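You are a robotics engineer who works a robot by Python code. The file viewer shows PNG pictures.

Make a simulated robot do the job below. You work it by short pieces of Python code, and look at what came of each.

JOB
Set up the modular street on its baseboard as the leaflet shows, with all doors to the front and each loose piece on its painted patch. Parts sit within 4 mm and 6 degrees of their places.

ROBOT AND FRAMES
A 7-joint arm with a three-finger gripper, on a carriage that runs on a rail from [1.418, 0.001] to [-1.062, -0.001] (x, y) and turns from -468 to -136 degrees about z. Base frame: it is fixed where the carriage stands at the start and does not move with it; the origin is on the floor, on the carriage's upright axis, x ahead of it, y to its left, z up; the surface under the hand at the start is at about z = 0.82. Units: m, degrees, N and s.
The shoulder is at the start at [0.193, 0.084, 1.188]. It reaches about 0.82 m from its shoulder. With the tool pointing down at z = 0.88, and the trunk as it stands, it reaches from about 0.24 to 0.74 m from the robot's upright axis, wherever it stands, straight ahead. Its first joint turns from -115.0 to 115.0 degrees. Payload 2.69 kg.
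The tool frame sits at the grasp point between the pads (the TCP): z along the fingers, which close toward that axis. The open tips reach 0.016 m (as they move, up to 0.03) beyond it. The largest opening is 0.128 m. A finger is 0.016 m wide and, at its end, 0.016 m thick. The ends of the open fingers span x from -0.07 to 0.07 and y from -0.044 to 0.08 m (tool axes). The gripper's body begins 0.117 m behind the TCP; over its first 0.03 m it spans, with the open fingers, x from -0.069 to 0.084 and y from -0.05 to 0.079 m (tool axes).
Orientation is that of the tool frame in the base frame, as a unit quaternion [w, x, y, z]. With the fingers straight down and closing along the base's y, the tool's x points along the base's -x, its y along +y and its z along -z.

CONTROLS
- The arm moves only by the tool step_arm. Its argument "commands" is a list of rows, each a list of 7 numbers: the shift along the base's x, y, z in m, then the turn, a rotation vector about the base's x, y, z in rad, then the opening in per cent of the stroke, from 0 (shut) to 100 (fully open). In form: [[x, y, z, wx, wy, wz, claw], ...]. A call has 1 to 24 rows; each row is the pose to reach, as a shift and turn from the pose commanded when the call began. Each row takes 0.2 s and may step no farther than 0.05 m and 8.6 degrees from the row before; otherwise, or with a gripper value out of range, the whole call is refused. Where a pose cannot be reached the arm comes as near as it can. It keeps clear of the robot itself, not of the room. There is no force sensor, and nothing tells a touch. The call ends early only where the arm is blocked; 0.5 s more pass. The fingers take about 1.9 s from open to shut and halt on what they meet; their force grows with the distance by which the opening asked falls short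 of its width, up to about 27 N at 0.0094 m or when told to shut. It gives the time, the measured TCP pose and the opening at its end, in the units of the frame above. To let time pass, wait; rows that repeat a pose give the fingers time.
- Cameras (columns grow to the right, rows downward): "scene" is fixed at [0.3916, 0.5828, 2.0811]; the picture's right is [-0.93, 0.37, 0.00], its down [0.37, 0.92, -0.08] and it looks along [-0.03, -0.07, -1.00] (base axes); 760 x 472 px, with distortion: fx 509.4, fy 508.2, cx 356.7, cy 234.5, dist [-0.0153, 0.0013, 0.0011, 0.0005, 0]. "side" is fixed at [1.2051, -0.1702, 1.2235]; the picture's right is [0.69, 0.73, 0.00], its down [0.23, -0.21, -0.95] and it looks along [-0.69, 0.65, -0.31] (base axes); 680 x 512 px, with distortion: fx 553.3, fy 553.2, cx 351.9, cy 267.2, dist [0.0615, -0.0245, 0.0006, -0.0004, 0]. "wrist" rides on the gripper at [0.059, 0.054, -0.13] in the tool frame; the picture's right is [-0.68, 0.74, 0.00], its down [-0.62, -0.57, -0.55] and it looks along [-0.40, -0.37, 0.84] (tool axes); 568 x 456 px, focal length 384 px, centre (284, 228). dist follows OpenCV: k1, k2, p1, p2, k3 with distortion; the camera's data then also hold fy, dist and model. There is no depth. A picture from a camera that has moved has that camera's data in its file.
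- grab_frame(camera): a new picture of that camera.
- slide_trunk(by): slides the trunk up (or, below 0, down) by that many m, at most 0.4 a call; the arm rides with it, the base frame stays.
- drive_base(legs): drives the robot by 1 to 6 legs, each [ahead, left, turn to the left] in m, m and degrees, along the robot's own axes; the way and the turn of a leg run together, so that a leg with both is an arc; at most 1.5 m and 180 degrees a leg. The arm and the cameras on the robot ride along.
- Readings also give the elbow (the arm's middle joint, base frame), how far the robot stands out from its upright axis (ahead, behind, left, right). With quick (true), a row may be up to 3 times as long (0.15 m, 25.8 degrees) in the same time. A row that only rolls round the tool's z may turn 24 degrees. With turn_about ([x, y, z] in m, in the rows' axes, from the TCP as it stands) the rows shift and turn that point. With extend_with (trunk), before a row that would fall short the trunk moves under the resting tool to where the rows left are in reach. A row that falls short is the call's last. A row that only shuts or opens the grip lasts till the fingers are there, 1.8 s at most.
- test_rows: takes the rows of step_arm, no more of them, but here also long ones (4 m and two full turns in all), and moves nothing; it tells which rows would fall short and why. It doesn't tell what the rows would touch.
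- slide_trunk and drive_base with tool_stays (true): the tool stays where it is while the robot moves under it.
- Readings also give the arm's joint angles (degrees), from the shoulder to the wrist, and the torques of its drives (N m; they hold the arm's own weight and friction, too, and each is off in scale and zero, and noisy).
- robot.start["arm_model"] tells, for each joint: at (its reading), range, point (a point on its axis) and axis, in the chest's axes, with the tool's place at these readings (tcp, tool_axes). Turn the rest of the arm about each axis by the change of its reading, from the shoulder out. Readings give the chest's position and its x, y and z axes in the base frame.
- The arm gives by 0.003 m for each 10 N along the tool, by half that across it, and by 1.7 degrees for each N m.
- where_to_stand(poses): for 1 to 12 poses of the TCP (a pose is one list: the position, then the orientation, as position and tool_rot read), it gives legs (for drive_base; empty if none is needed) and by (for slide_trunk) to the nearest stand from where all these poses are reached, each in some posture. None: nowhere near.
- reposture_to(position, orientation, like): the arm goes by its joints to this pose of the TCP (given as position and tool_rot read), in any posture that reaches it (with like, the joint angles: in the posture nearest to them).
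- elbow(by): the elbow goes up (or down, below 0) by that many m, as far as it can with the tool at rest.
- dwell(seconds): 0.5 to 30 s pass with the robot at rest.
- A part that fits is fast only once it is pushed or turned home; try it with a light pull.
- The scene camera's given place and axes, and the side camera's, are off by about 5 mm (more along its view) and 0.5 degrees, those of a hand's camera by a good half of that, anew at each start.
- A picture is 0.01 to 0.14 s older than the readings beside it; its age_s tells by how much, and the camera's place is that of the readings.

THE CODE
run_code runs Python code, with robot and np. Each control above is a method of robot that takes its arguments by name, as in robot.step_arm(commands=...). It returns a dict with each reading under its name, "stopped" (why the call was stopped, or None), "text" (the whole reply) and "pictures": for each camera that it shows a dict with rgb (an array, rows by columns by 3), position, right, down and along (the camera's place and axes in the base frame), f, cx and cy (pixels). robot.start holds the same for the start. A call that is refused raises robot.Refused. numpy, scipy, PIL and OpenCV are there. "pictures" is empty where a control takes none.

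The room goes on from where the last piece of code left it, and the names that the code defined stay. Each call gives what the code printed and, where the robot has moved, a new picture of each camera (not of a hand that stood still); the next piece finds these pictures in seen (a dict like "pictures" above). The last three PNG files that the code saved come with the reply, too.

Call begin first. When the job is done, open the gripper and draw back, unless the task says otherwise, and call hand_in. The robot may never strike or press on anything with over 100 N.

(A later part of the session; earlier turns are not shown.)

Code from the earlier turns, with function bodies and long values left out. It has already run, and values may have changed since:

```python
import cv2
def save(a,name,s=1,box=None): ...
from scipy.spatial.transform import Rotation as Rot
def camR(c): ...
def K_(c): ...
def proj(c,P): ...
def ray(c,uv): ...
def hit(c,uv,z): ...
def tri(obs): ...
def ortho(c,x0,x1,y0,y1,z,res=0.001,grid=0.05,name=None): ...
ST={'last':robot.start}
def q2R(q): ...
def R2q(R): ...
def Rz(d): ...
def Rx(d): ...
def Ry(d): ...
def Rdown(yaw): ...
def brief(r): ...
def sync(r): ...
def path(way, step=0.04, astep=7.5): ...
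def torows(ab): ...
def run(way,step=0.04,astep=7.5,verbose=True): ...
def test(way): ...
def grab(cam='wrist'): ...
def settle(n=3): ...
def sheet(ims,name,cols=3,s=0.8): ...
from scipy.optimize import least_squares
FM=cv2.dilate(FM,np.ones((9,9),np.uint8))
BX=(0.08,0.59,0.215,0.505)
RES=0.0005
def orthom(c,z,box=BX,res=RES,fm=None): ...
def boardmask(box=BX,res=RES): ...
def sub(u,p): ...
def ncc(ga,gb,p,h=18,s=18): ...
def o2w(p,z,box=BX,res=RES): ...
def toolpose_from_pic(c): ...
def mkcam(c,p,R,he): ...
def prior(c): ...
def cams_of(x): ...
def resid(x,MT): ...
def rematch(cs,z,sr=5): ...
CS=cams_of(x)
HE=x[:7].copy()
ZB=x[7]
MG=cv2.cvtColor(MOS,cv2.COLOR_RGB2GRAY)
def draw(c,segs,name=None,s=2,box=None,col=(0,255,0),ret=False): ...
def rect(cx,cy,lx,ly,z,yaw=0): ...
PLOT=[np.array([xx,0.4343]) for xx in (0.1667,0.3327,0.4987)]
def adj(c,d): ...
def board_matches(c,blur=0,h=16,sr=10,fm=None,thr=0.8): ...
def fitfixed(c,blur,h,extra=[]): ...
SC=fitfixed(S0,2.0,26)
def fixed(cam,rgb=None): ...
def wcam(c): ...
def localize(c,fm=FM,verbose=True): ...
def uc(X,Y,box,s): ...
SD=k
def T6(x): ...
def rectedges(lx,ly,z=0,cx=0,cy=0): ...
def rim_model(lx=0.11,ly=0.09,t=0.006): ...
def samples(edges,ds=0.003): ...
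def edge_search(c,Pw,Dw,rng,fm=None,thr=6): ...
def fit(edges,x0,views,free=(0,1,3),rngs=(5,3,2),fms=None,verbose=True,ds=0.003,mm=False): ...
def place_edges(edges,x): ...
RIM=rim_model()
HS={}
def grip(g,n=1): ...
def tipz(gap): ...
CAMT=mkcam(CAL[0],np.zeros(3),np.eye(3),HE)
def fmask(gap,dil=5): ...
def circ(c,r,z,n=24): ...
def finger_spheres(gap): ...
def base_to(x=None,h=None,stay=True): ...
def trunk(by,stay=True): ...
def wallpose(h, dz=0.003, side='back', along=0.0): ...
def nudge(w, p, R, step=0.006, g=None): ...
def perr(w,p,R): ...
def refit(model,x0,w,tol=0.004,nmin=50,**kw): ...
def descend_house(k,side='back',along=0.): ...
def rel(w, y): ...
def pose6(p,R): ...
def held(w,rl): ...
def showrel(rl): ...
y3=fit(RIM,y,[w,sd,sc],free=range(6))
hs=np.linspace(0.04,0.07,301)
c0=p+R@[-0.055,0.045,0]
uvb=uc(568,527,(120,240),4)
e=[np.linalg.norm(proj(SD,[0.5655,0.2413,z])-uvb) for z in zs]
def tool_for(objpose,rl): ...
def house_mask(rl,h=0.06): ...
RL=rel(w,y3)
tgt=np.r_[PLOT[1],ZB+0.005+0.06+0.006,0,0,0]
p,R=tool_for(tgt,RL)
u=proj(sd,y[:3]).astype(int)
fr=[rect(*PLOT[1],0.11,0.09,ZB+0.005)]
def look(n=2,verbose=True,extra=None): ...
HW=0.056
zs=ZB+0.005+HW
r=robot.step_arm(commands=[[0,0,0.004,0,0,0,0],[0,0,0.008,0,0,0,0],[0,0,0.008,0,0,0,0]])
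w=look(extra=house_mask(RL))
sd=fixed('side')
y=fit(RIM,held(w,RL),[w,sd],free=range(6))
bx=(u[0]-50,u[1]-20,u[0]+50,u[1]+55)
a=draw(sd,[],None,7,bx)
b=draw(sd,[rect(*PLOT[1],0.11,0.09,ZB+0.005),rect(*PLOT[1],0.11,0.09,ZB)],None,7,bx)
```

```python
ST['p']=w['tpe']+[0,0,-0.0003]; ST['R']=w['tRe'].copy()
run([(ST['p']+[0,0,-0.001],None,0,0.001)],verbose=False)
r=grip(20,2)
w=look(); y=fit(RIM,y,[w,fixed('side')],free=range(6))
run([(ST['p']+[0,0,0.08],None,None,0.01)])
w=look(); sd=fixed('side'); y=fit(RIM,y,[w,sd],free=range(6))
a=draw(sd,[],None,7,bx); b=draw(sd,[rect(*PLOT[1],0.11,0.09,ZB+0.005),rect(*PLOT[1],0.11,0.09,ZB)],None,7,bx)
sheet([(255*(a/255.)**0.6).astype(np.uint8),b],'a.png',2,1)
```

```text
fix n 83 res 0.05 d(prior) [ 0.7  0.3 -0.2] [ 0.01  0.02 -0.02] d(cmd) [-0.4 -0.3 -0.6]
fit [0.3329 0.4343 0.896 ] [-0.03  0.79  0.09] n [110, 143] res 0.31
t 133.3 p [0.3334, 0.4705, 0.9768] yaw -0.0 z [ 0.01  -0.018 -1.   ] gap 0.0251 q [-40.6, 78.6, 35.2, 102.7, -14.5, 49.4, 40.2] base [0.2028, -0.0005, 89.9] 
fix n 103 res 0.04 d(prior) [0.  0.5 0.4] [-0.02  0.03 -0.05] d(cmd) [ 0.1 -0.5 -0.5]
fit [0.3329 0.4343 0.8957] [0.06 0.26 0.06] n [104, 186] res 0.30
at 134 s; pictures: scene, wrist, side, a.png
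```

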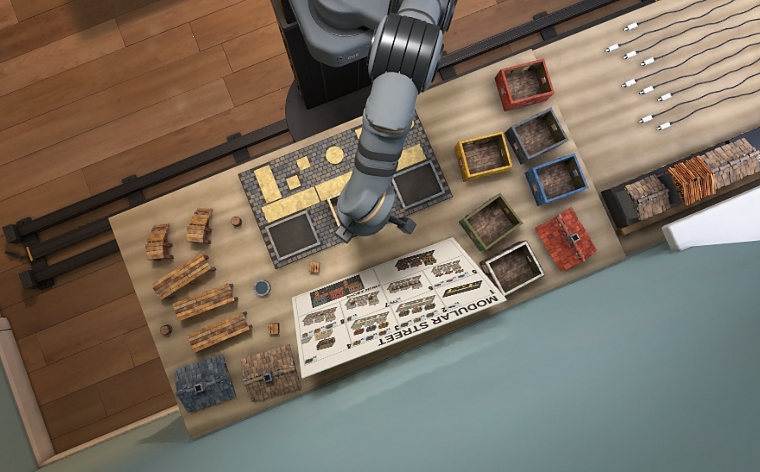

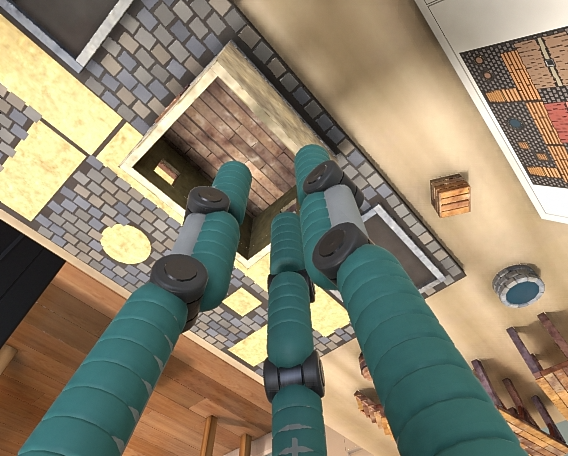

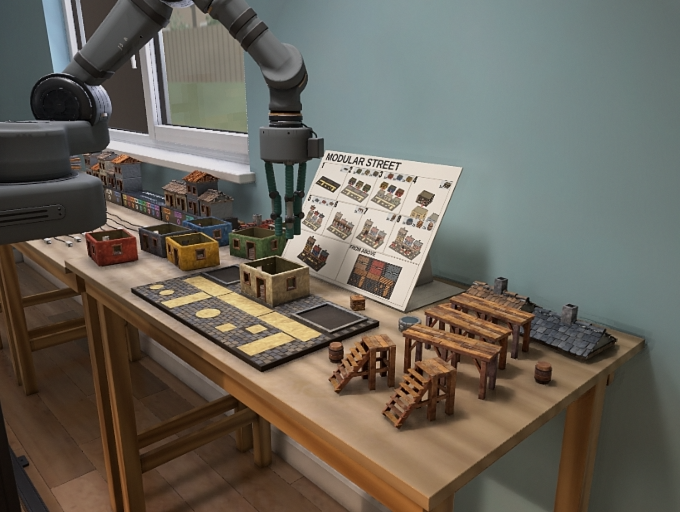

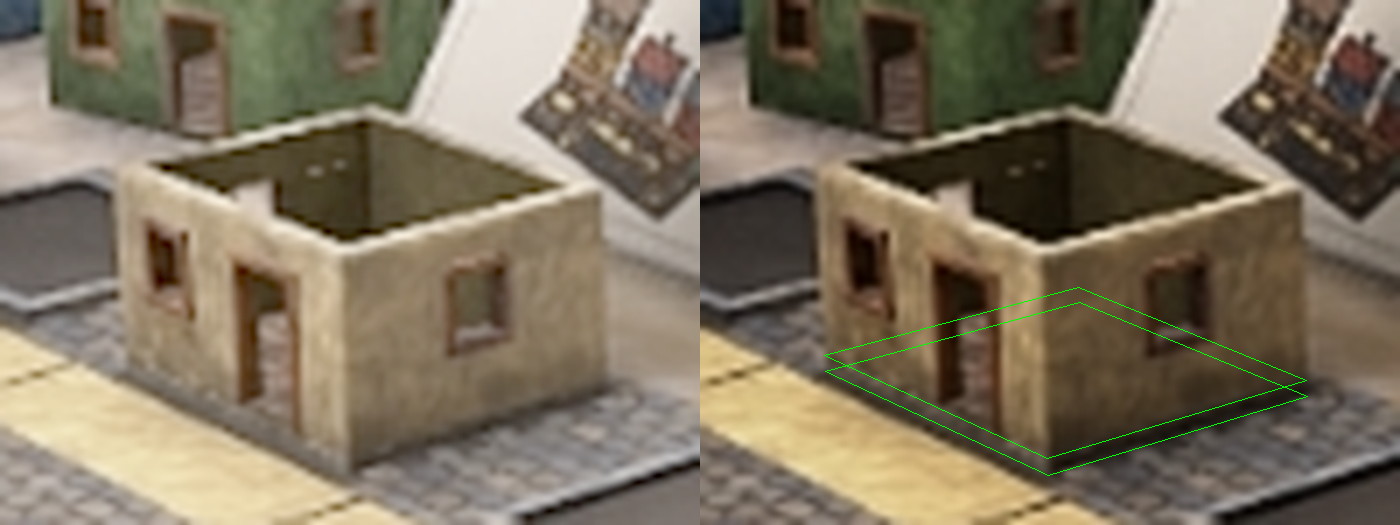

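```python
CREAM=y.copy()
Rv=Ry(-35)@Rdown(42.7); print(Rv[:,2])
test([((0.25,0.43,1.0),Rdown(42.7)),((0.17,0.42,0.97),Rv),((0.17,0.42,0.915),Rv)])
run([((0.25,0.43,1.0),Rdown(42.7),100,0.02),((0.17,0.42,0.97),Rv,100,0.02),((0.17,0.42,0.915),Rv,100,0.01)],astep=5)
w=look(); y=fit(RIM,CREAM,[w,sd],free=range(6))
uu=proj(w,[0.278,0.434,0.86]).astype(int); bb=(uu[0]-110,uu[1]-70,uu[0]+110,uu[1]+70)
save(np.rot90(draw(w,[],None,5,bb),2),'a.png')
```

```text
[ 0.57357644  0.         -0.81915204]
every row is in reach
t 139.1 p [0.1699, 0.4187, 0.9144] yaw 37.1 z [ 0.571 -0.004 -0.821] gap 0.128 q [-89.0, 83.7, 50.4, 109.3, -72.1, 48.1, 93.0] base [0.2028, -0.0005, 89.9] 
fix n 181 res 0.07 d(prior) [0.7 0.4 0.1] [-0.1   0.06 -0.01] d(cmd) [ 1.1 -1.4 -0.7]
fit [0.334  0.434  0.8954] [ 0.05 -0.05  0.33] n [223, 167] res 0.25
at 140 s; pictures: scene, wrist, side, a.png
```

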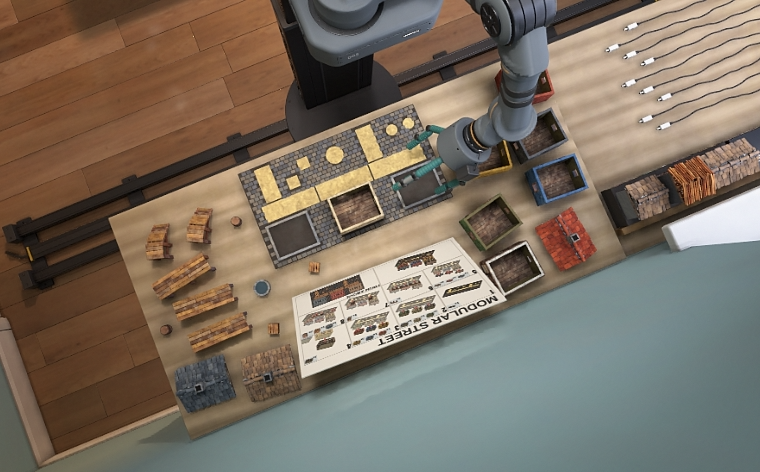

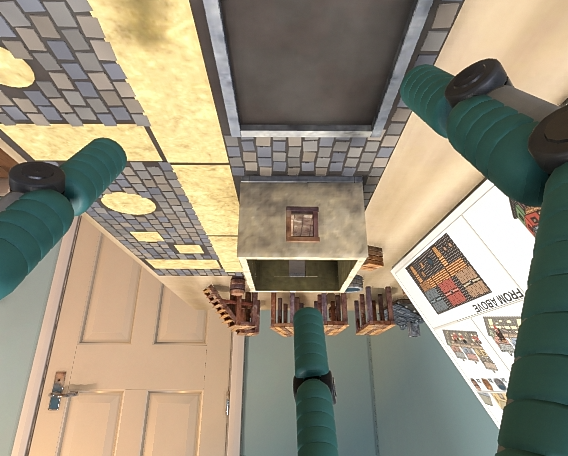

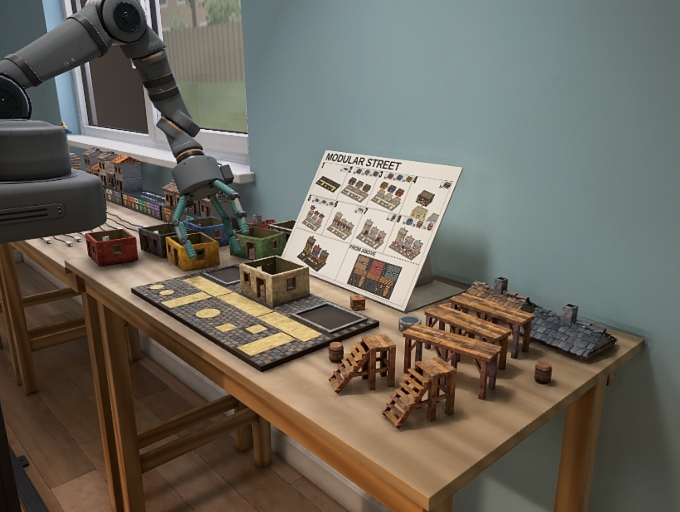

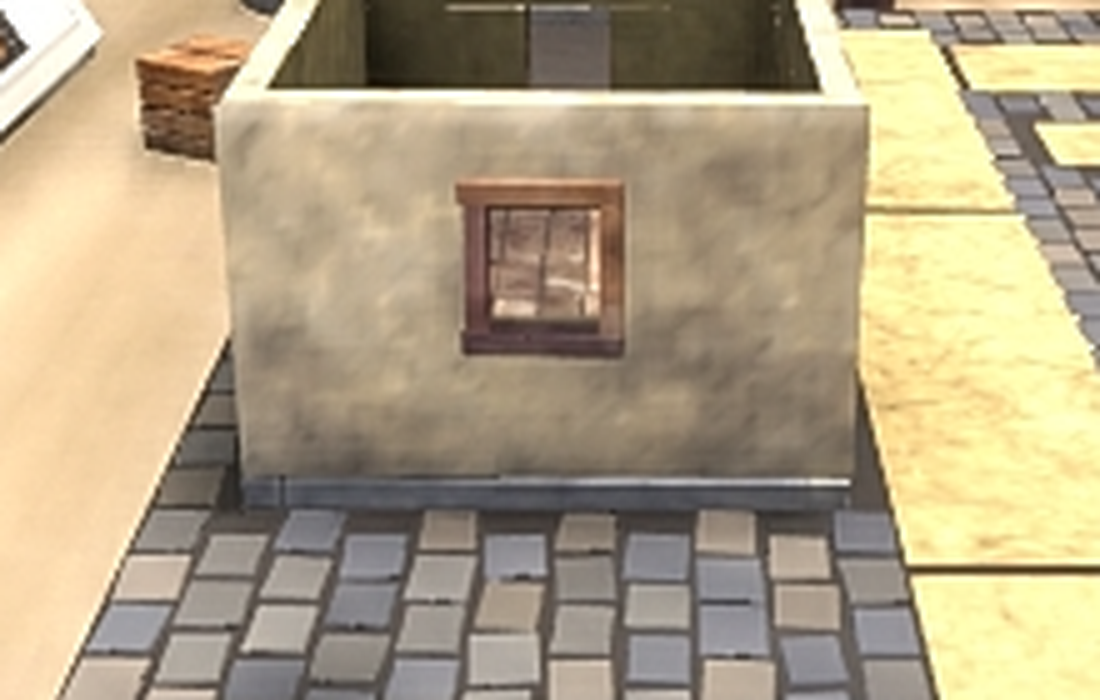

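```python
print(tri([(SC,(507,300)),(SD,(326,150))]),tri([(SC,(302,378)),(SD,(463,167))]),tri([(SC,(453,237)),(SD,(280,263))]))
HW=0.058; ZT=0.820
def zseat(level): return ZB+0.005+HW*(level+1)
def travel(way,step=0.02,astep=5):
    return run([(w_[0],w_[1],(w_[2] if len(w_)>2 else None),step) for w_ in way],astep=astep)
def pick_house(k,side='back',along=0.,g=20,ztravel=1.0):
    p,R=wallpose(HS[k],side=side,along=along)
    travel([(np.r_[p[:2],ztravel],R,g)]); run([(p+[0,0,0.075],R,g,0.012)],verbose=False)
    w,y=descend_house(k,side,along)
    r=grip(0,3); print('gap',r['finger_gap'])
    if not 0.011<r['finger_gap']<0.017: raise RuntimeError('odd gap')
    w=look(verbose=False); y=fit(RIM,y,[w],free=range(6)); rl=rel(w,y); showrel(rl)
    run([(ST['p']+[0,0,0.015],None,None,0.004),(np.r_[ST['p'][:2],ztravel],None,None,0.012)],verbose=False)
    w=look(verbose=False); y=fit(RIM,held(w,rl),[w],free=range(6)); rl=rel(w,y); showrel(rl); print('gap',w['gap'])
    return rl
run([((0.17,0.42,0.99),Rv,100,0.012)])
travel([((0.10,0.48,1.02),Rdown(13),20)])
RL=pick_house('green')
```

```text
(array([0.14074521, 0.73848891, 1.08461026]), [array([-0.1,  0.3]), array([-0.3, -0. ])]) (array([0.56119031, 0.72516002, 1.0853829 ]), [array([-0.2,  0.4]), array([-0.4,  0.1])]) (array([0.1359592 , 0.58897408, 0.82173414]), [array([-0.2,  0.8]), array([-0.8, -0.1])])
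t 141.3 p [0.1707, 0.4179, 0.9895] yaw 37.1 z [ 0.57  -0.001 -0.822] gap 0.128 q [-85.2, 79.6, 36.8, 113.1, -65.4, 54.7, 79.5] base [0.2028, -0.0005, 89.9] 
t 143.6 p [0.0999, 0.4793, 1.0201] yaw 13.0 z [-0.002 -0.    -1.   ] gap 0.0256 q [-68.6, 75.9, 28.6, 103.7, -14.7, 55.7, 54.8] base [0.2028, -0.0005, 89.9] 
t 145.7 p [0.0387, 0.6248, 0.9991] yaw 13.1 z [ 0.    -0.002 -1.   ] gap 0.0256 q [-50.9, 45.8, 49.8, 66.3, -21.2, 75.5, 60.9] base [0.2028, -0.0005, 89.9] 
fix n 56 res 0.05 d(prior) [ 0. -0. -0.] [-0.04  0.07 -0.  ] d(cmd) [ 0.3 -0.3 -0.1]
fit [0.0457 0.5876 0.882 ] [13.06  0.    0.  ] n [125] res 0.28
fix n 39 res 0.05 d(prior) [ 0.1  0.2 -0.8] [0.01 0.06 0.  ] d(cmd) [-0.3 -1.5  0. ]
fit [0.0456 0.5873 0.882 ] [13.16  0.    0.  ] n [114] res 0.47
err (array([-0.5, -1. ,  0.1]), array([ 0.04,  0.08, -0.09]))
fix n 28 res 0.04 d(prior) [ 0.2  0.5 -0.4] [0.03 0.02 0.  ] d(cmd) [ 0.2 -0.6 -0.6]
fit [0.0454 0.5874 0.882 ] [13.12  0.    0.  ] n [117] res 0.32
err (array([ 0.7,  0.8, -0.6]), array([ 0.03,  0.05, -0.02]))
fix n 18 res 0.04 d(prior) [0.3 0.3 0.2] [-0.01  0.    0.03] d(cmd) [ 0.1 -1.   0. ]
fit [0.0458 0.5873 0.882 ] [12.98  0.    0.  ] n [104] res 0.28
err (array([-0.6, -0.3,  0.6]), array([-0.12, -0.33,  0.06]))
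gap 0.013
fit [0.0459 0.5867 0.8838] [13.02  1.03 -0.06] n [100] res 0.20
rel [ -0.4 -38.4   1.8] [-0.    1.21  0.23]
fit [0.0472 0.5875 0.9979] [13.03  1.21  0.11] n [98] res 0.29
rel [ -0.3 -38.2   1.4] [0.01 1.38 0.39]
gap 0.013
at 158 s; pictures: scene, wrist, side
```

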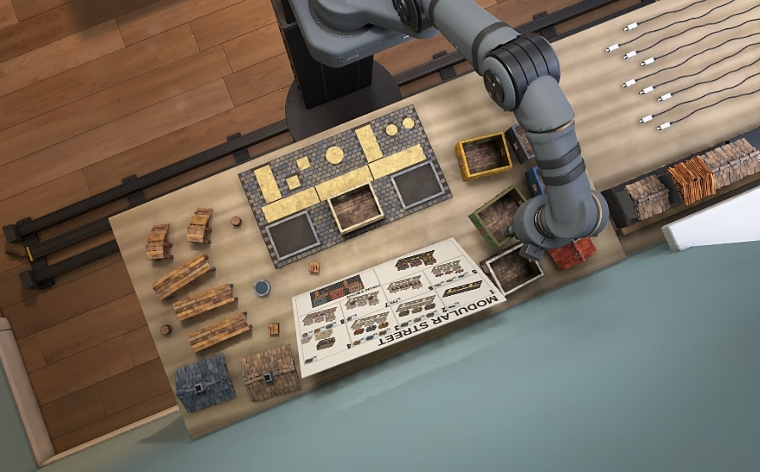

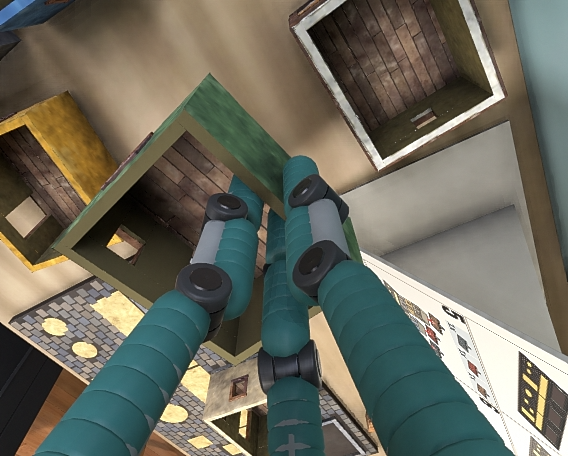

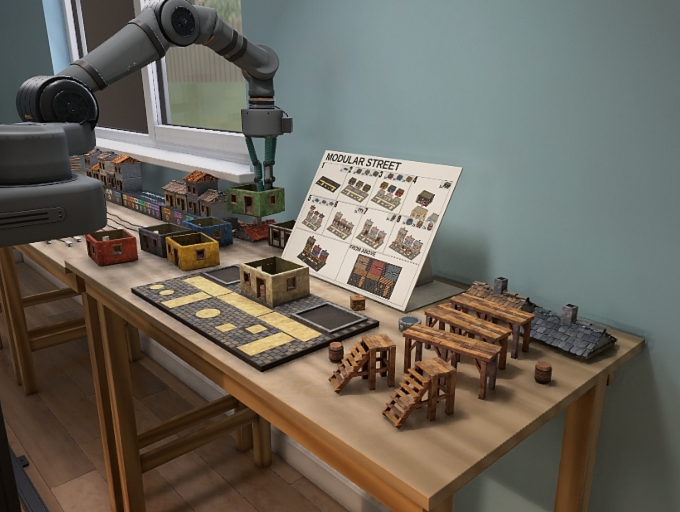

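```python
def samples3(edges,ds=0.003):
    Pp=[];D=[];N=[]
    for e in edges:
        a=np.array(e[0],float);b=np.array(e[1],float);L=np.linalg.norm(b-a); n=max(2,int(L/ds))
        for t in (np.arange(n)+0.5)/n: Pp.append(a+(b-a)*t); D.append((b-a)/L); N.append(e[2] if len(e)>2 else (0,0,0))
    return np.array(Pp),np.array(D),np.array(N,float)
def samples(edges,ds=0.003): return samples3(edges,ds)[:2]
def place_edges(edges,x):
    p,R=T6(x); return [np.array([e[0],e[1]])@R.T+p for e in edges]
def fit(edges,x0,views,free=(0,1,3),rngs=(5,3,2),fms=None,verbose=True,ds=0.003):
    x=np.r_[np.array(x0,float),np.zeros(6-len(x0))]; Pm,Dm,Nm=samples3(edges,ds); free=list(free); sc=np.array([.001,.001,.001,1,1,1])[free]
    for rng in rngs:
        p,R=T6(x); obs=[]
        for i,c in enumerate(views):
            fm=(fms[i] if fms else (c.get('fm',FM) if c['rgb'].shape[0]==456 else None))
            rr=rng if c['rgb'].shape[0]==456 else max(1.0,rng*0.4)
            Pw=Pm@R.T+p
            ok,q,n=edge_search(c,Pw,Dm@R.T,rr,fm)
            ok&=((c['position']-Pw)*(Nm@R.T)).sum(1)>=0.004*np.linalg.norm(Nm,axis=1)
            obs.append((c,ok,q[ok],n[ok]))
        def f(v):
            y=x.copy(); y[free]+=v*sc; p,R=T6(y)
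            return np.concatenate([((proj(c,Pm[ok]@R.T+p)-q)*n).sum(1) for c,ok,q,n in obs if ok.any()]+[v*0.01])
        s=least_squares(f,np.zeros(len(free)),loss='cauchy',f_scale=0.5); x[free]+=s.x*sc
    if verbose: print('fit',np.round(x[:3],4),np.round(x[3:],2),'n',[int(o[1].sum()) for o in obs],'res %.2f'%np.median(np.abs(s.fun)))
    return x
HOUSE=RIM+[(e[0],e[1],n) for e,n in zip(rectedges(0.11,0.09,-HW),[(0,-1,0),(1,0,0),(0,1,0),(-1,0,0)])]
PLACED={'cream':CREAM}
def obst_mask(c_like):  # houses on the board hide the cobbles: NCC rejects those anyway
    return None
def place_house(k,plot,level,rl,ztravel=1.0,via=[],base=None,g=20):
    xy=PLOT[plot] if base is None else base[:2]; yw=0 if base is None else base[3]
    zs=zseat(level)
    p,R=tool_for(np.r_[xy,zs,yw,0,0],rl)
    travel(list(via)+[(np.r_[p[:2],ztravel],R)])
    run([(p+[0,0,0.03],R,None,0.01)],verbose=False)
    w=look(extra=house_mask(rl)); sd=fixed('side')
    y=fit(HOUSE,held(w,rl),[w,sd] if w['loc'] else [w],free=range(6),rngs=(3,2,1.5)); rl=rel(w,y); showrel(rl)
    for i in range(4):
        p,R=tool_for(np.r_[xy,zs+0.008,yw,0,0],rl); nudge(w,p,R,0.005)
        w=look(extra=house_mask(rl),verbose=False); e=perr(w,p,R); print(' hover',w['loc'],e)
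        if not w['loc']: raise RuntimeError('no fix')
        if np.abs(e[0][:2]).max()<0.5 and np.abs(e[1]).max()<0.35: break
    p,R=tool_for(np.r_[xy,zs+0.002,yw,0,0],rl); nudge(w,p,R,0.002)
    w=look(extra=house_mask(rl),verbose=False); e=perr(w,p,R); print(' in',e)
    if e[0][2]>1.6: raise RuntimeError('caught on the rim?')
    run([(ST['p']+[0,0,-0.0025-e[0][2]*1e-3],None,None,0.0015)],verbose=False)
    w=look(extra=house_mask(rl),verbose=False); h=held(w,rl); print(' down',np.round(h,4),'seat',zs)
    if h[2]-zs>0.002: raise RuntimeError('not seated')
    grip(g,2)
    run([(ST['p']+[0,0,0.035],None,None,0.006),(ST['p']+[0,0,0.085],None,None,0.012)],verbose=False)
    w=look(verbose=False); sd=fixed('side'); y=fit(RIM,np.r_[xy,zs,yw],[w,sd],free=range(6)); PLACED[k]=y
    print('placed',k,'off',np.round((y[:3]-np.r_[PLOT[plot],zs])*1e3,1),np.round(y[3:],2))
    u=proj(sd,y[:3]).astype(int); draw(sd,[],'a.png',6,(u[0]-60,u[1]-25,u[0]+60,u[1]+65))
    return y
place_house('green',2,0,RL,via=[((0.05,0.50,1.0),Rdown(5))]);
```

```text
t 165.0 p [0.4984, 0.4703, 0.999] yaw 0.2 z [ 0.008 -0.02  -1.   ] gap 0.013 q [-21.6, 74.3, 45.3, 77.3, -19.9, 67.6, 19.2] base [0.2028, -0.0005, 89.9] 
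fix n 47 res 0.06 d(prior) [-0.5  0.   0.5] [0.   0.   0.14] d(cmd) [-0.4 -1.3 -1.5]
fit [0.4985 0.4329 0.9241] [0.06 0.07 0.  ] n [120, 178] res 0.25
rel [ -0.4 -38.3   1.5] [-0.14  1.33  0.43]
 hover 42 (array([-0.1,  0.6,  1.3]), array([0.07, 0.01, 0.03]))
 hover 42 (array([-0.1,  0.6, -1. ]), array([0.04, 0.02, 0.04]))
 hover 41 (array([ 0.4, -0.8,  0.1]), array([0.06, 0.01, 0.04]))
 hover 44 (array([-0.3, -0.1,  1.3]), array([-0.28,  0.09, -0.47]))
 in (array([-0.6,  0.6, -0.2]), array([ 0.08,  0.11, -0.  ]))
 down [ 0.498   0.4348  0.8972 -0.0036  0.2149  0.0519] seat 0.8957118577183868
fit [0.4978 0.4343 0.8953] [-0.67 -0.01 -0.36] n [123, 172] res 0.25
placed green off [-0.9 -0.  -0.4] [-0.67 -0.01 -0.36]
at 179 s; pictures: scene, wrist, side, a.png
```

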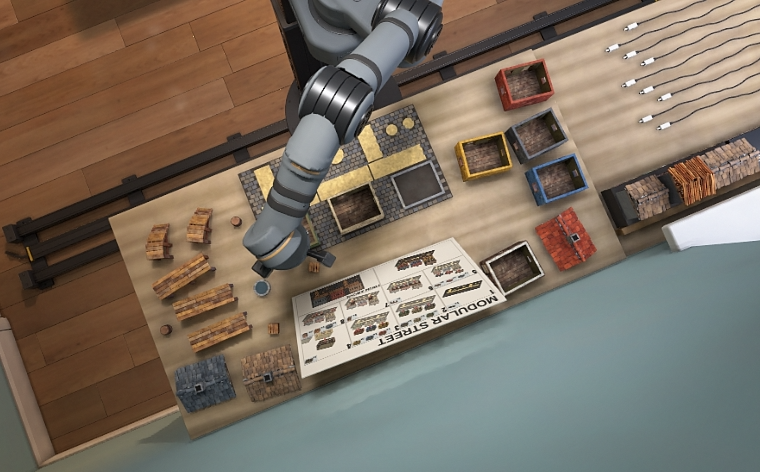

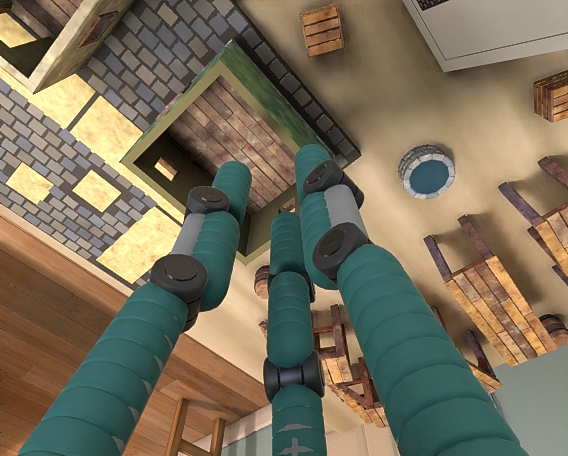

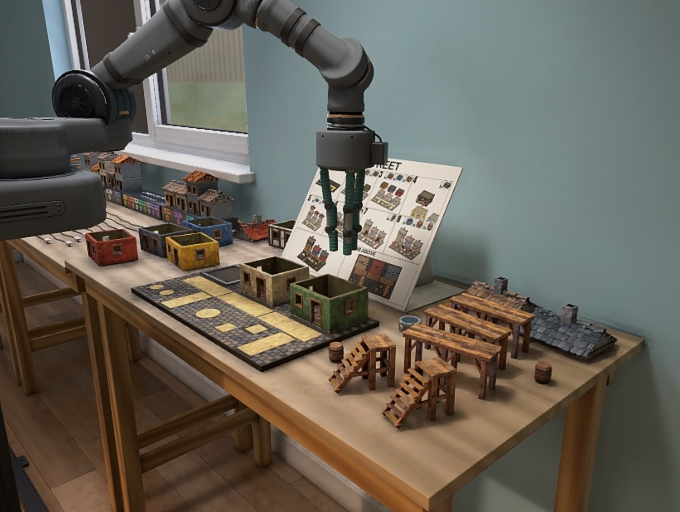

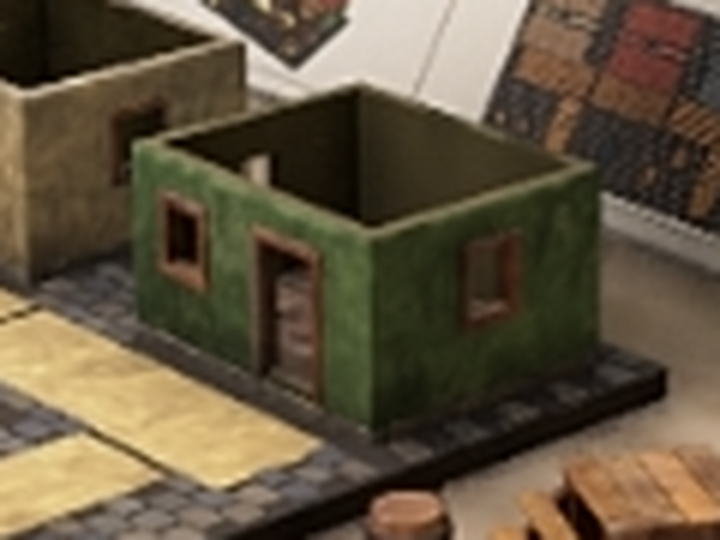

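```python
travel([((0.45,0.47,1.01),Rdown(0)),((0.1,0.47,1.01),Rdown(2))])
RL=pick_house('grey',g=18)
place_house('grey',0,0,RL);
```

```text
t 184.1 p [0.101, 0.468, 1.0112] yaw 2.2 z [ 0.002  0.002 -1.   ] gap 0.0252 q [-69.9, 77.5, 28.0, 106.5, -14.1, 52.9, 66.4] base [0.2027, -0.0005, 89.9] 
t 187.1 p [-0.1458, 0.4713, 0.9991] yaw 3.4 z [ 0.004  0.    -1.   ] gap 0.0226 q [-77.1, 49.6, 40.4, 85.3, -17.6, 63.6, 96.8] base [0.2028, -0.0005, 89.9] 
no board fix
fit [-0.1435  0.4349  0.882 ] [3.72 0.   0.  ] n [123] res 0.36
no board fix
fit [-0.1439  0.4357  0.882 ] [3.73 0.   0.  ] n [113] res 0.45
err (array([-0.1,  0.1, -0.5]), array([ 0.04, -0.06, -0.15]))
no board fix
fit [-0.1438  0.4355  0.882 ] [3.62 0.   0.  ] n [112] res 0.36
err (array([-0.5, -0.2, -1.4]), array([-0.01, -0.06,  0.44]))
no board fix
fit [-0.1433  0.4355  0.882 ] [3.6 0.  0. ] n [111] res 0.31
err (array([0.8, 0.8, 0.7]), array([ 0.07,  0.32, -0.06]))
gap 0.0129
fit [-0.1434  0.4364  0.8838] [3.33 0.94 0.05] n [107] res 0.36
rel [  0.8 -37.8   1.9] [-0.21  0.81 -0.26]
fit [-0.1443  0.4365  0.9966] [ 3.49  2.02 -0.06] n [104] res 0.26
rel [  0.8 -38.1   1.4] [-0.09  1.83 -0.33]
gap 0.0129
t 203.6 p [0.1664, 0.472, 0.9988] yaw 0.2 z [-0.004 -0.03  -1.   ] gap 0.0129 q [-59.2, 75.8, 28.7, 107.9, -14.3, 52.6, 59.4] base [0.2028, -0.0005, 89.9] 
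fix n 35 res 0.09 d(prior) [ 0.2 -0.1 -0.4] [0.   0.   0.06] d(cmd) [ 0.5 -0.9 -1.1]
fit [0.1674 0.4334 0.9246] [ 0.39 -0.28 -0.45] n [96, 168] res 0.24
rel [  0.7 -38.2   1.4] [ 0.1   1.45 -0.65]
 hover 44 (array([-0.5,  0.5,  0.3]), array([-0.09,  0.02, -0.12]))
 hover 44 (array([ 0.3, -0. ,  0.3]), array([-0.08, -0.  , -0.1 ]))
 in (array([0.3, 0.4, 1.8]), array([-0.05, -0.04, -0.06]))
Traceback (most recent call last):
  File "code29", line 4, in <module>
    place_house('grey',0,0,RL);
    ~~~~~~~~~~~^^^^^^^^^^^^^^^
  File "code28", line 47, in place_house
    if e[0][2]>1.6: raise RuntimeError('caught on the rim?')
                    ^^^^^^^^^^^^^^^^^^^^^^^^^^^^^^^^^^^^^^^^
RuntimeError: caught on the rim?
at 210 s; pictures: scene, wrist, side
```

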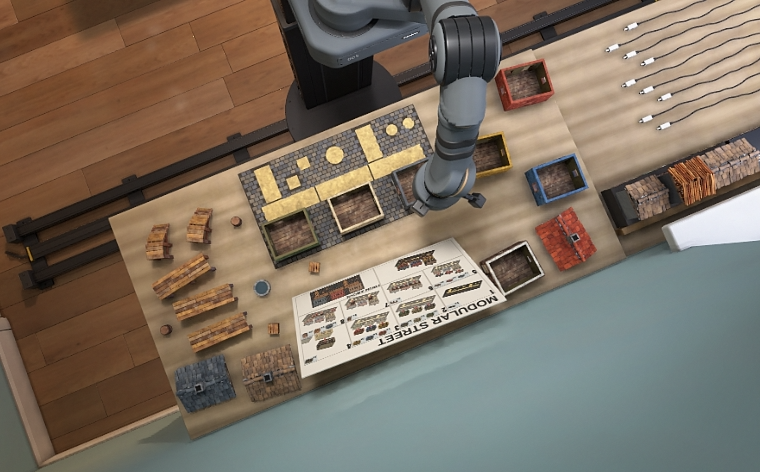

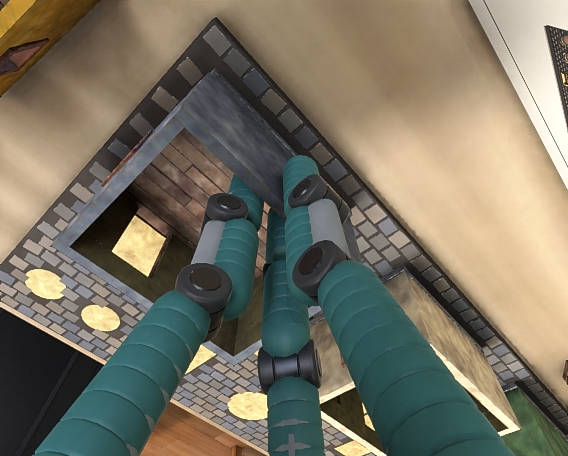

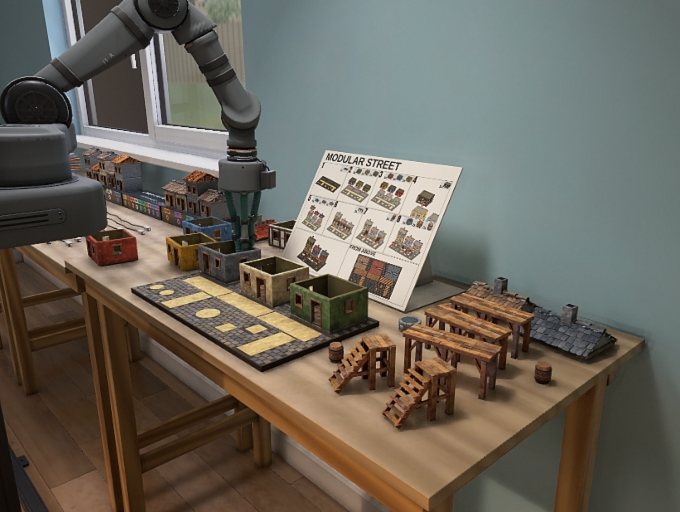

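```python
w=look(0,extra=house_mask(RL)); sd=fixed('side')
y=fit(HOUSE,held(w,RL),[w,sd],free=range(6),rngs=(3,2,1.5)); RL=rel(w,y); showrel(RL); print(ST['last']['joint torques'])
run([(ST['p']+[0,0,-0.0025],None,None,0.0015)],verbose=False)
w=look(extra=house_mask(RL)); print(np.round(held(w,RL),4),zseat(0),ST['last']['joint torques'])
```

```text
fix n 50 res 0.05 d(prior) [ 0.3 -0.3  0.2] [-0.06 -0.01 -0.01] d(cmd) [0.7 0.  1.3]
fit [0.167  0.4348 0.8996] [-0.07 -0.06  0.19] n [110, 171] res 0.24
rel [  0.7 -38.1   1.3] [ 0.09  1.43 -0.42]
[-2.62, -1.47, -12.96, -3.7, 0.46, 0.14, 0.13]
fix n 49 res 0.06 d(prior) [ 0.7  1.  -0.1] [ 0.01 -0.08  0.  ] d(cmd) [0.7 0.1 2.3]
[0.1671 0.4348 0.898  0.035  0.1077 0.0662] 0.8957118577183868 [-1.47, -0.46, -10.46, -1.92, 0.25, 0.35, 0.07]
at 212 s; pictures: scene, wrist, side
```

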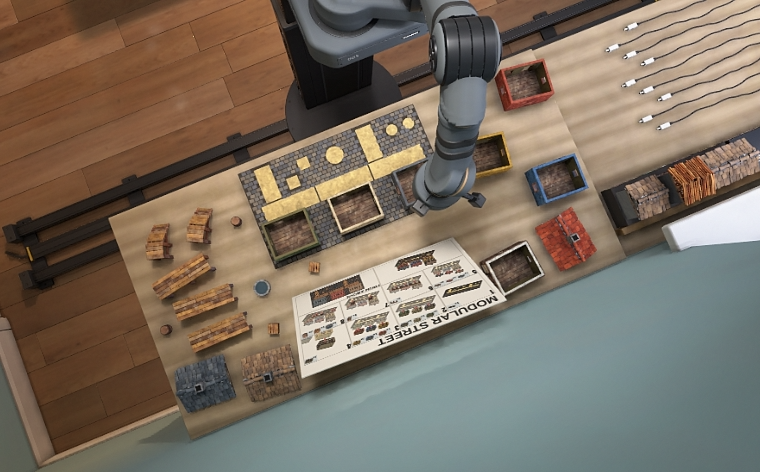

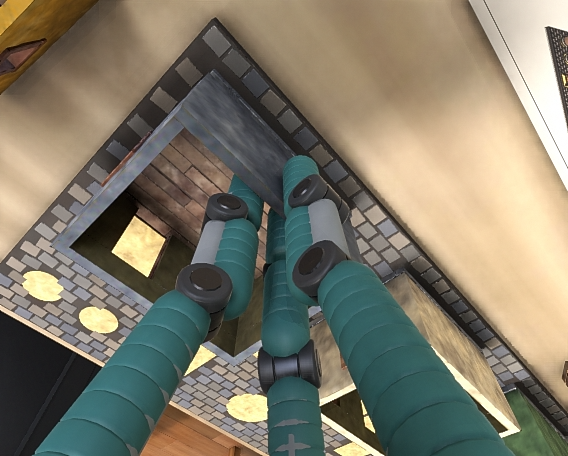

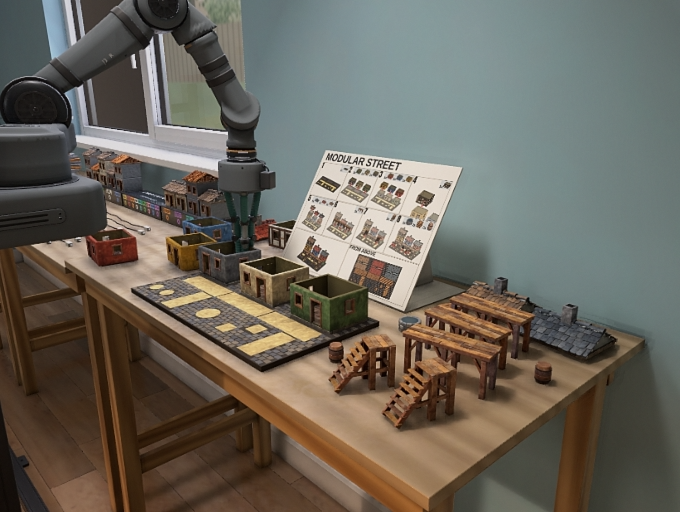

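```python
def release_house(k,plot,level,g=20,xy=None,yw=0):
    xy=PLOT[plot] if xy is None else xy; zs=zseat(level)
    grip(g,2)
    run([(ST['p']+[0,0,0.035],None,None,0.006),(ST['p']+[0,0,0.085],None,None,0.012)],verbose=False)
    w=look(verbose=False); sd=fixed('side'); y=fit(RIM,np.r_[xy,zs,yw],[w,sd],free=range(6)); PLACED[k]=y
    print('placed',k,'off',np.round((y[:3]-np.r_[PLOT[plot],zs])*1e3,1),np.round(y[3:],2))
    u=proj(sd,y[:3]).astype(int); draw(sd,[],'a.png',6,(u[0]-60,u[1]-25,u[0]+60,u[1]+65))
    return y
run([(ST['p']+[0,0,0.001],None,None,0.0015)],verbose=False)
release_house('grey',0,0)
travel([((0.05,0.45,1.02),Rdown(-5))])
sc=fixed('scene'); sd=fixed('side')
for k in PLACED: print(k,end=' '); fit(RIM,np.r_[PLACED[k][:4]],[sc,sd],free=(0,1,2,3))
```

```text
fit [0.1672 0.4345 0.8953] [ 0.13 -0.39 -1.02] n [122, 160] res 0.29
placed grey off [ 0.5  0.2 -0.4] [ 0.13 -0.39 -1.02]
t 218.1 p [0.0494, 0.4474, 1.0177] yaw -4.8 z [ 0.  0. -1.] gap 0.0252 q [-70.8, 70.4, 23.0, 111.6, -14.0, 52.9, 81.3] base [0.2028, -0.0005, 89.9] 
cream fit [0.3327 0.4338 0.8956] [-0.12  0.    0.  ] n [235, 187] res 0.25
green fit [0.4976 0.4341 0.8957] [-0.59  0.    0.  ] n [231, 167] res 0.22
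grey fit [0.1668 0.434  0.8957] [0.07 0.   0.  ] n [247, 153] res 0.24
at 218 s; pictures: scene, wrist, side, a.png
```

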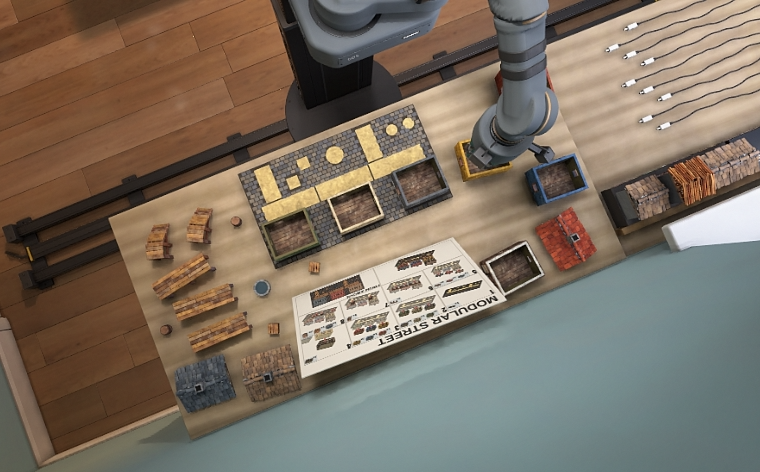

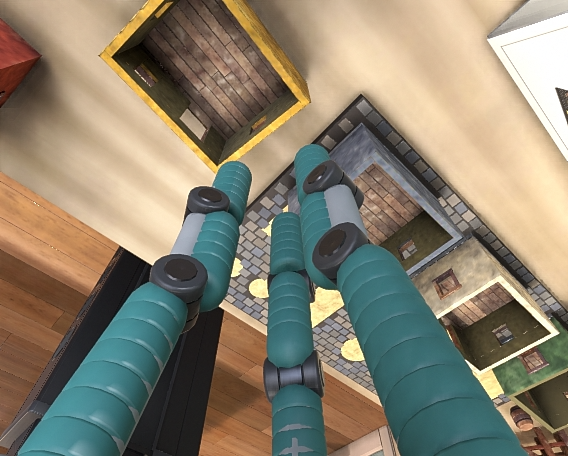

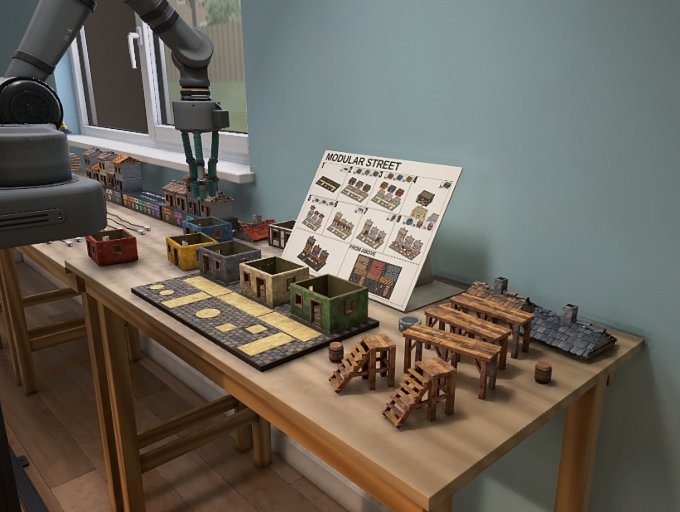

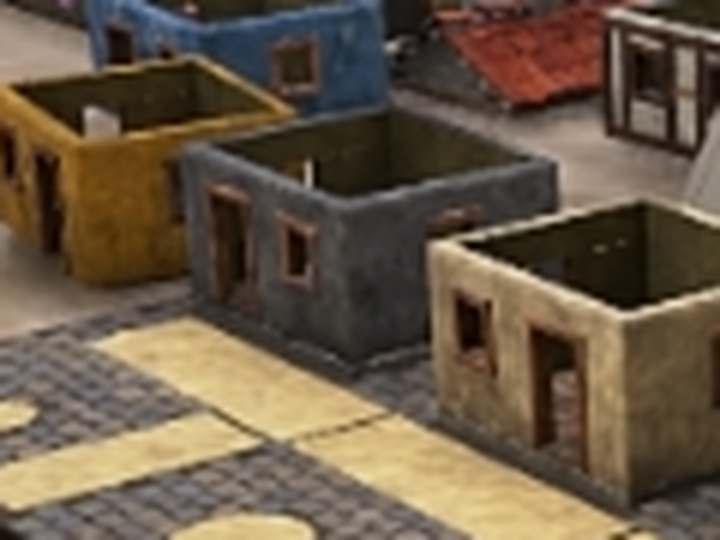

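```python
for k in PLACED: PLACED[k]=fit(RIM,np.r_[PLACED[k][:4]],[sc,sd],free=(0,1,2,3),verbose=False)
def place_house(k,plot,level,rl,ztravel=1.0,via=[],base=None,g=20):
    global RL,w
    xy=PLOT[plot] if base is None else (base[:2]*0.7+PLOT[plot]*0.3); yw=0 if base is None else base[3]*0.7
    zs=zseat(level)
    p,R=tool_for(np.r_[xy,zs,yw,0,0],rl)
    travel(list(via)+[(np.r_[p[:2],ztravel],R)])
    run([(p+[0,0,0.03],R,None,0.01)],verbose=False)
    w=look(extra=house_mask(rl)); sd=fixed('side')
    y=fit(HOUSE,held(w,rl),[w,sd] if w['loc'] else [w],free=range(6),rngs=(3,2,1.5)); RL=rl=rel(w,y); showrel(rl)
    for i in range(4):
        p,R=tool_for(np.r_[xy,zs+0.008,yw,0,0],rl)
        if i==0: nudge(w,p,R,0.005)
        else: nudge(w,w['tpe']+0.6*(p-w['tpe']),R,0.005)
        w=look(extra=house_mask(rl),verbose=False); e=perr(w,p,R); print(' hover',w['loc'],e)
        if not w['loc']: raise RuntimeError('no fix')
        if np.abs(e[0][:2]).max()<0.7 and np.abs(e[1]).max()<0.4: break
    d=p-w['tpe']
    run([(ST['p']+[0.5*d[0],0.5*d[1],d[2]-0.0075],None,None,0.002)],verbose=False)
    w=look(extra=house_mask(rl),verbose=False); h=held(w,rl); print(' down',np.round(h,4),'seat',round(zs,4))
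    if h[2]-zs>0.0018:
        run([(ST['p']+[0,0,-0.002],None,None,0.002)],verbose=False)
        w=look(extra=house_mask(rl),verbose=False); h=held(w,rl); print(' down',np.round(h,4),'seat',round(zs,4))
    if h[2]-zs>0.003: raise RuntimeError('not seated')
    return release_house(k,plot,level,g,xy,yw)
RL=pick_house('yellow',ztravel=1.02)
place_house('yellow',0,1,RL,ztravel=1.02,base=PLACED['grey']);
```

```text
t 219.0 p [0.003, 0.4715, 1.0204] yaw -8.5 z [ 0.006 -0.004 -1.   ] gap 0.0252 q [-70.9, 62.9, 27.4, 103.2, -15.9, 58.1, 91.1] base [0.2028, -0.0005, 89.9] 
fix n 11 res 0.08 d(prior) [ 1.   0.1 -0.1] [-0.04  0.02  0.13] d(cmd) [ 0.5 -1.  -0.3]
fit [-0.002   0.4329  0.8813] [-8.41  0.    0.  ] n [121] res 0.27
fix n 14 res 0.08 d(prior) [ 0.3  0.3 -0.7] [-0.05  0.03  0.08] d(cmd) [ 1.6 -0.3 -0.8]
fit [-0.0021  0.4323  0.8813] [-8.54  0.    0.  ] n [126] res 0.27
err (array([ 1. ,  1.3, -0.5]), array([-0.08, -0.1 ,  0.03]))
fix n 10 res 0.08 d(prior) [ 0.4 -0.2 -0.2] [ 0.01 -0.01 -0.02] d(cmd) [ 1.  -0.8 -0.9]
fit [-0.0022  0.4328  0.8813] [-8.61  0.    0.  ] n [124] res 0.26
err (array([-0.5, -1. , -0.1]), array([ 0.04,  0.24, -0.32]))
fix n 11 res 0.08 d(prior) [ 0.8 -0.2 -0.4] [-0.03  0.02  0.03] d(cmd) [ 0.9 -1.2 -1.3]
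fit [-0.0022  0.4328  0.8813] [-8.58  0.    0.  ] n [116] res 0.49
err (array([-0.1, -0.5, -0.4]), array([0.03, 0.21, 0.13]))
gap 0.0129
fit [-0.0031  0.4317  0.8828] [-8.45  0.92 -0.12] n [100] res 0.21
rel [ -0.1 -38.7   1.5] [ 0.1   0.66 -0.05]
fit [-0.0033  0.4321  1.0177] [-8.61  1.75 -0.14] n [97] res 0.28
rel [ -0.  -38.3   0.9] [-0.05  1.53 -0.08]
gap 0.0129
t 234.4 p [0.166, 0.4714, 1.0203] yaw -0.0 z [ 0.002 -0.024 -1.   ] gap 0.0129 q [-58.8, 75.4, 25.5, 106.8, -16.0, 57.2, 58.5] base [0.2028, -0.0005, 89.9] 
no board fix
fit [0.1663 0.4338 0.9825] [ 0.   -0.08  0.15] n [130] res 0.31
rel [ -0.  -38.3   0.8] [-0.07  1.35  0.19]
 hover 0 (array([0.6, 0.3, 0.6]), array([-0.04,  0.12, -0.08]))
Traceback (most recent call last):
  File "code32", line 28, in <module>
    place_house('yellow',0,1,RL,ztravel=1.02,base=PLACED['grey']);
    ~~~~~~~~~~~^^^^^^^^^^^^^^^^^^^^^^^^^^^^^^^^^^^^^^^^^^^^^^^^^^
  File "code32", line 17, in place_house
    if not w['loc']: raise RuntimeError('no fix')
                     ^^^^^^^^^^^^^^^^^^^^^^^^^^^^
RuntimeError: no fix
at 238 s; pictures: scene, wrist, side
```

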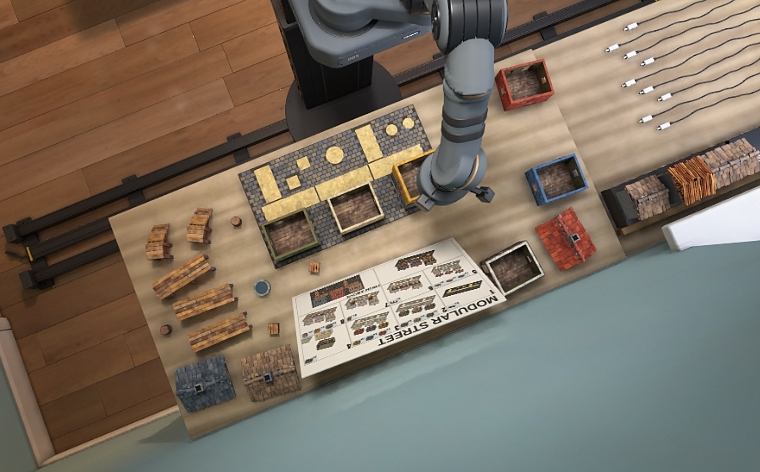

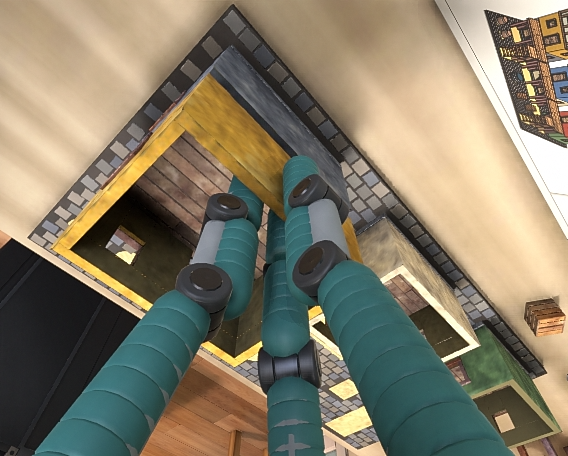

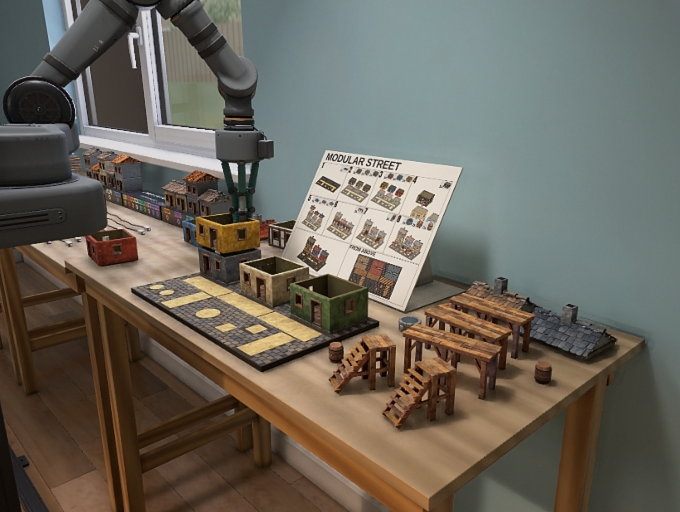

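```python
def board_edges(v):
    x0,x1,y0,y1,zt,zb=v
    E=[]
    for a,b,n in [((x0,y0),(x1,y0),(0,-1,0)),((x1,y0),(x1,y1),(1,0,0)),((x1,y1),(x0,y1),(0,1,0)),((x0,y1),(x0,y0),(-1,0,0))]:
        E.append((a+(zt,),b+(zt,),tuple(-np.array(n)))); E.append((a+(zb,),b+(zb,),n))
    return E
def vis_obs(c,E,rng,fm,ds=0.004,thr=6):
    Pm,Dm,Nm=samples3(E,ds); ok,q,n=edge_search(c,Pm,Dm,rng,fm,thr)
    ok&=((c['position']-Pm)*Nm).sum(1)>=0.004*np.linalg.norm(Nm,axis=1)
    return ok,q,n,Pm
v=np.array([0.1004,0.5655,0.2413,0.4924,ZB-0.0005,0.820])
v0=v.copy(); nseg=[len(samples3([e],0.004)[0]) for e in board_edges(v)]
def bpts(v): return np.concatenate([np.array(e[0])+(np.array(e[1])-np.array(e[0]))*((np.arange(n)+0.5)/n)[:,None] for e,n in zip(board_edges(v),nseg)])
obs=[(c,)+vis_obs(c,board_edges(v),3,FM)[:3] for c in CS]
s=least_squares(lambda v:np.concatenate([((proj(c,bpts(v)[ok])-q[ok])*n[ok]).sum(1) for c,ok,q,n in obs]),v,loss='cauchy',f_scale=0.5,x_scale=0.001)
print(np.round(s.x,4),np.median(np.abs(s.fun))); BE=board_edges(s.x)
xs_=np.arange(BX[0],BX[1],RES); ys_=np.arange(BX[3],BX[2],-RES); X_,Y_=np.meshgrid(xs_,ys_)
m_=(X_>0.102)&(X_<0.564)&(Y_>0.243)&(Y_<0.491)
for pp in PLOT: m_&=~((abs(X_-pp[0])<0.059)&(abs(Y_-pp[1])<0.049))
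REFP=cv2.goodFeaturesToTrack(MG,600,0.02,10,mask=m_.astype(np.uint8)).reshape(-1,2); print(len(REFP))
def world_edges():
    E=list(BE)
    tops={}
    for k,y in PLACED.items():
        if k not in HS: continue
        i=int(np.argmin([abs(y[0]-pp[0]) for pp in PLOT]))
        if i not in tops or y[2]>tops[i][2]: tops[i]=y
    for i,y in tops.items():
        if i in ROOFED: continue
        E+=[(a,b) for a,b in place_edges(RIM,np.r_[y[:4],0,0])]
    return E
ROOFED=set(); OCC=[]
def box_mask(c,pts):
    m=np.zeros((456,568),np.uint8); q=(pts-c['position'])@camR(c)[2]
    if q.min()<0.01: return m
    cv2.fillConvexPoly(m,cv2.convexHull(np.round(np.clip(proj(c,pts),-3000,3000)).astype(np.int32)),1); return m
def localize(c,fm=FM,verbose=True):
    p0,R0_=prior(c); k=mkcam(c,p0,R0_,HE); k['loc']=0; d=np.zeros(6)
    occ=fm.copy()
    for kk,y in PLACED.items():
        if kk in HS: occ|=box_mask(k,np.r_[rect(y[0],y[1],0.112,0.092,y[2]),rect(y[0],y[1],0.112,0.092,ZB)])
    for pts in OCC: occ|=box_mask(k,pts)
    E=world_edges()
    for sr,rng in ((7,4),(3,2)):
        Pw,uv=board_matches(k,0.5,10,sr,occ)
        if Pw is None: Pw=np.zeros((0,3)); uv=np.zeros((0,2))
        o1=vis_obs(k,E[:8],rng,occ); Pe=o1[3][o1[0]]; qe=o1[1][o1[0]]; ne=o1[2][o1[0]]
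        if len(E)>8:
            o2=vis_obs(k,E[8:],rng,fm); Pe=np.r_[Pe,o2[3][o2[0]]]; qe=np.r_[qe,o2[1][o2[0]]]; ne=np.r_[ne,o2[2][o2[0]]]
        if len(Pw)<8 and len(Pe)<50:
            if verbose: print('no board fix')
            return k
        def f(d):
            kk=mkcam(c,p0+d[:3],Rot.from_rotvec(d[3:]).as_matrix()@R0_,HE)
            return np.r_[((proj(kk,Pw)-uv)/0.3).ravel() if len(Pw) else [],((proj(kk,Pe)-qe)*ne).sum(1)/1.0 if len(Pe) else [],d[:3]/0.001,d[3:]/0.0015]
        d=least_squares(f,d,loss='soft_l1',x_scale=0.001).x
        s=least_squares(f,d,loss='cauchy',x_scale=0.001); d=s.x
        k=mkcam(c,p0+d[:3],Rot.from_rotvec(d[3:]).as_matrix()@R0_,HE); k['loc']=len(Pw)+len(Pe)
    if verbose: print('fix n',len(Pw),len(Pe),'res %.2f'%np.median(np.abs(s.fun)),'d(prior)',np.round(d[:3]*1e3,1),np.round(np.degrees(d[3:]),2),'d(cmd)',np.round((k['tpe']-c['cp'])*1e3,1))
    return k
w=look(0,extra=house_mask(RL)); sd=fixed('side'); print(np.round(held(w,RL),4))
y=fit(HOUSE,held(w,RL),[w,sd],free=range(6),rngs=(3,2,1.5)); showrel(rel(w,y))
draw(w,[np.array(e[:2]) for e in world_edges()],'a.png',2);
```

```text
[0.0981 0.5672 0.2405 0.4941 0.8321 0.82  ] 0.11468028573390004
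600
fix n 16 338 res 0.25 d(prior) [ 0.4 -0.7 -0.1] [-0.08 -0.01 -0.02] d(cmd) [ 0.6 -0.7 -0.7]
[ 0.1678  0.4337  0.9623 -0.0502 -0.1178  0.1106]
fit [0.1678 0.4338 0.9622] [-0.01 -0.48  0.13] n [122, 205] res 0.25
rel [ -0.  -38.2   0.8] [-0.02  0.99  0.2 ]
at 238 s; pictures: a.png
```

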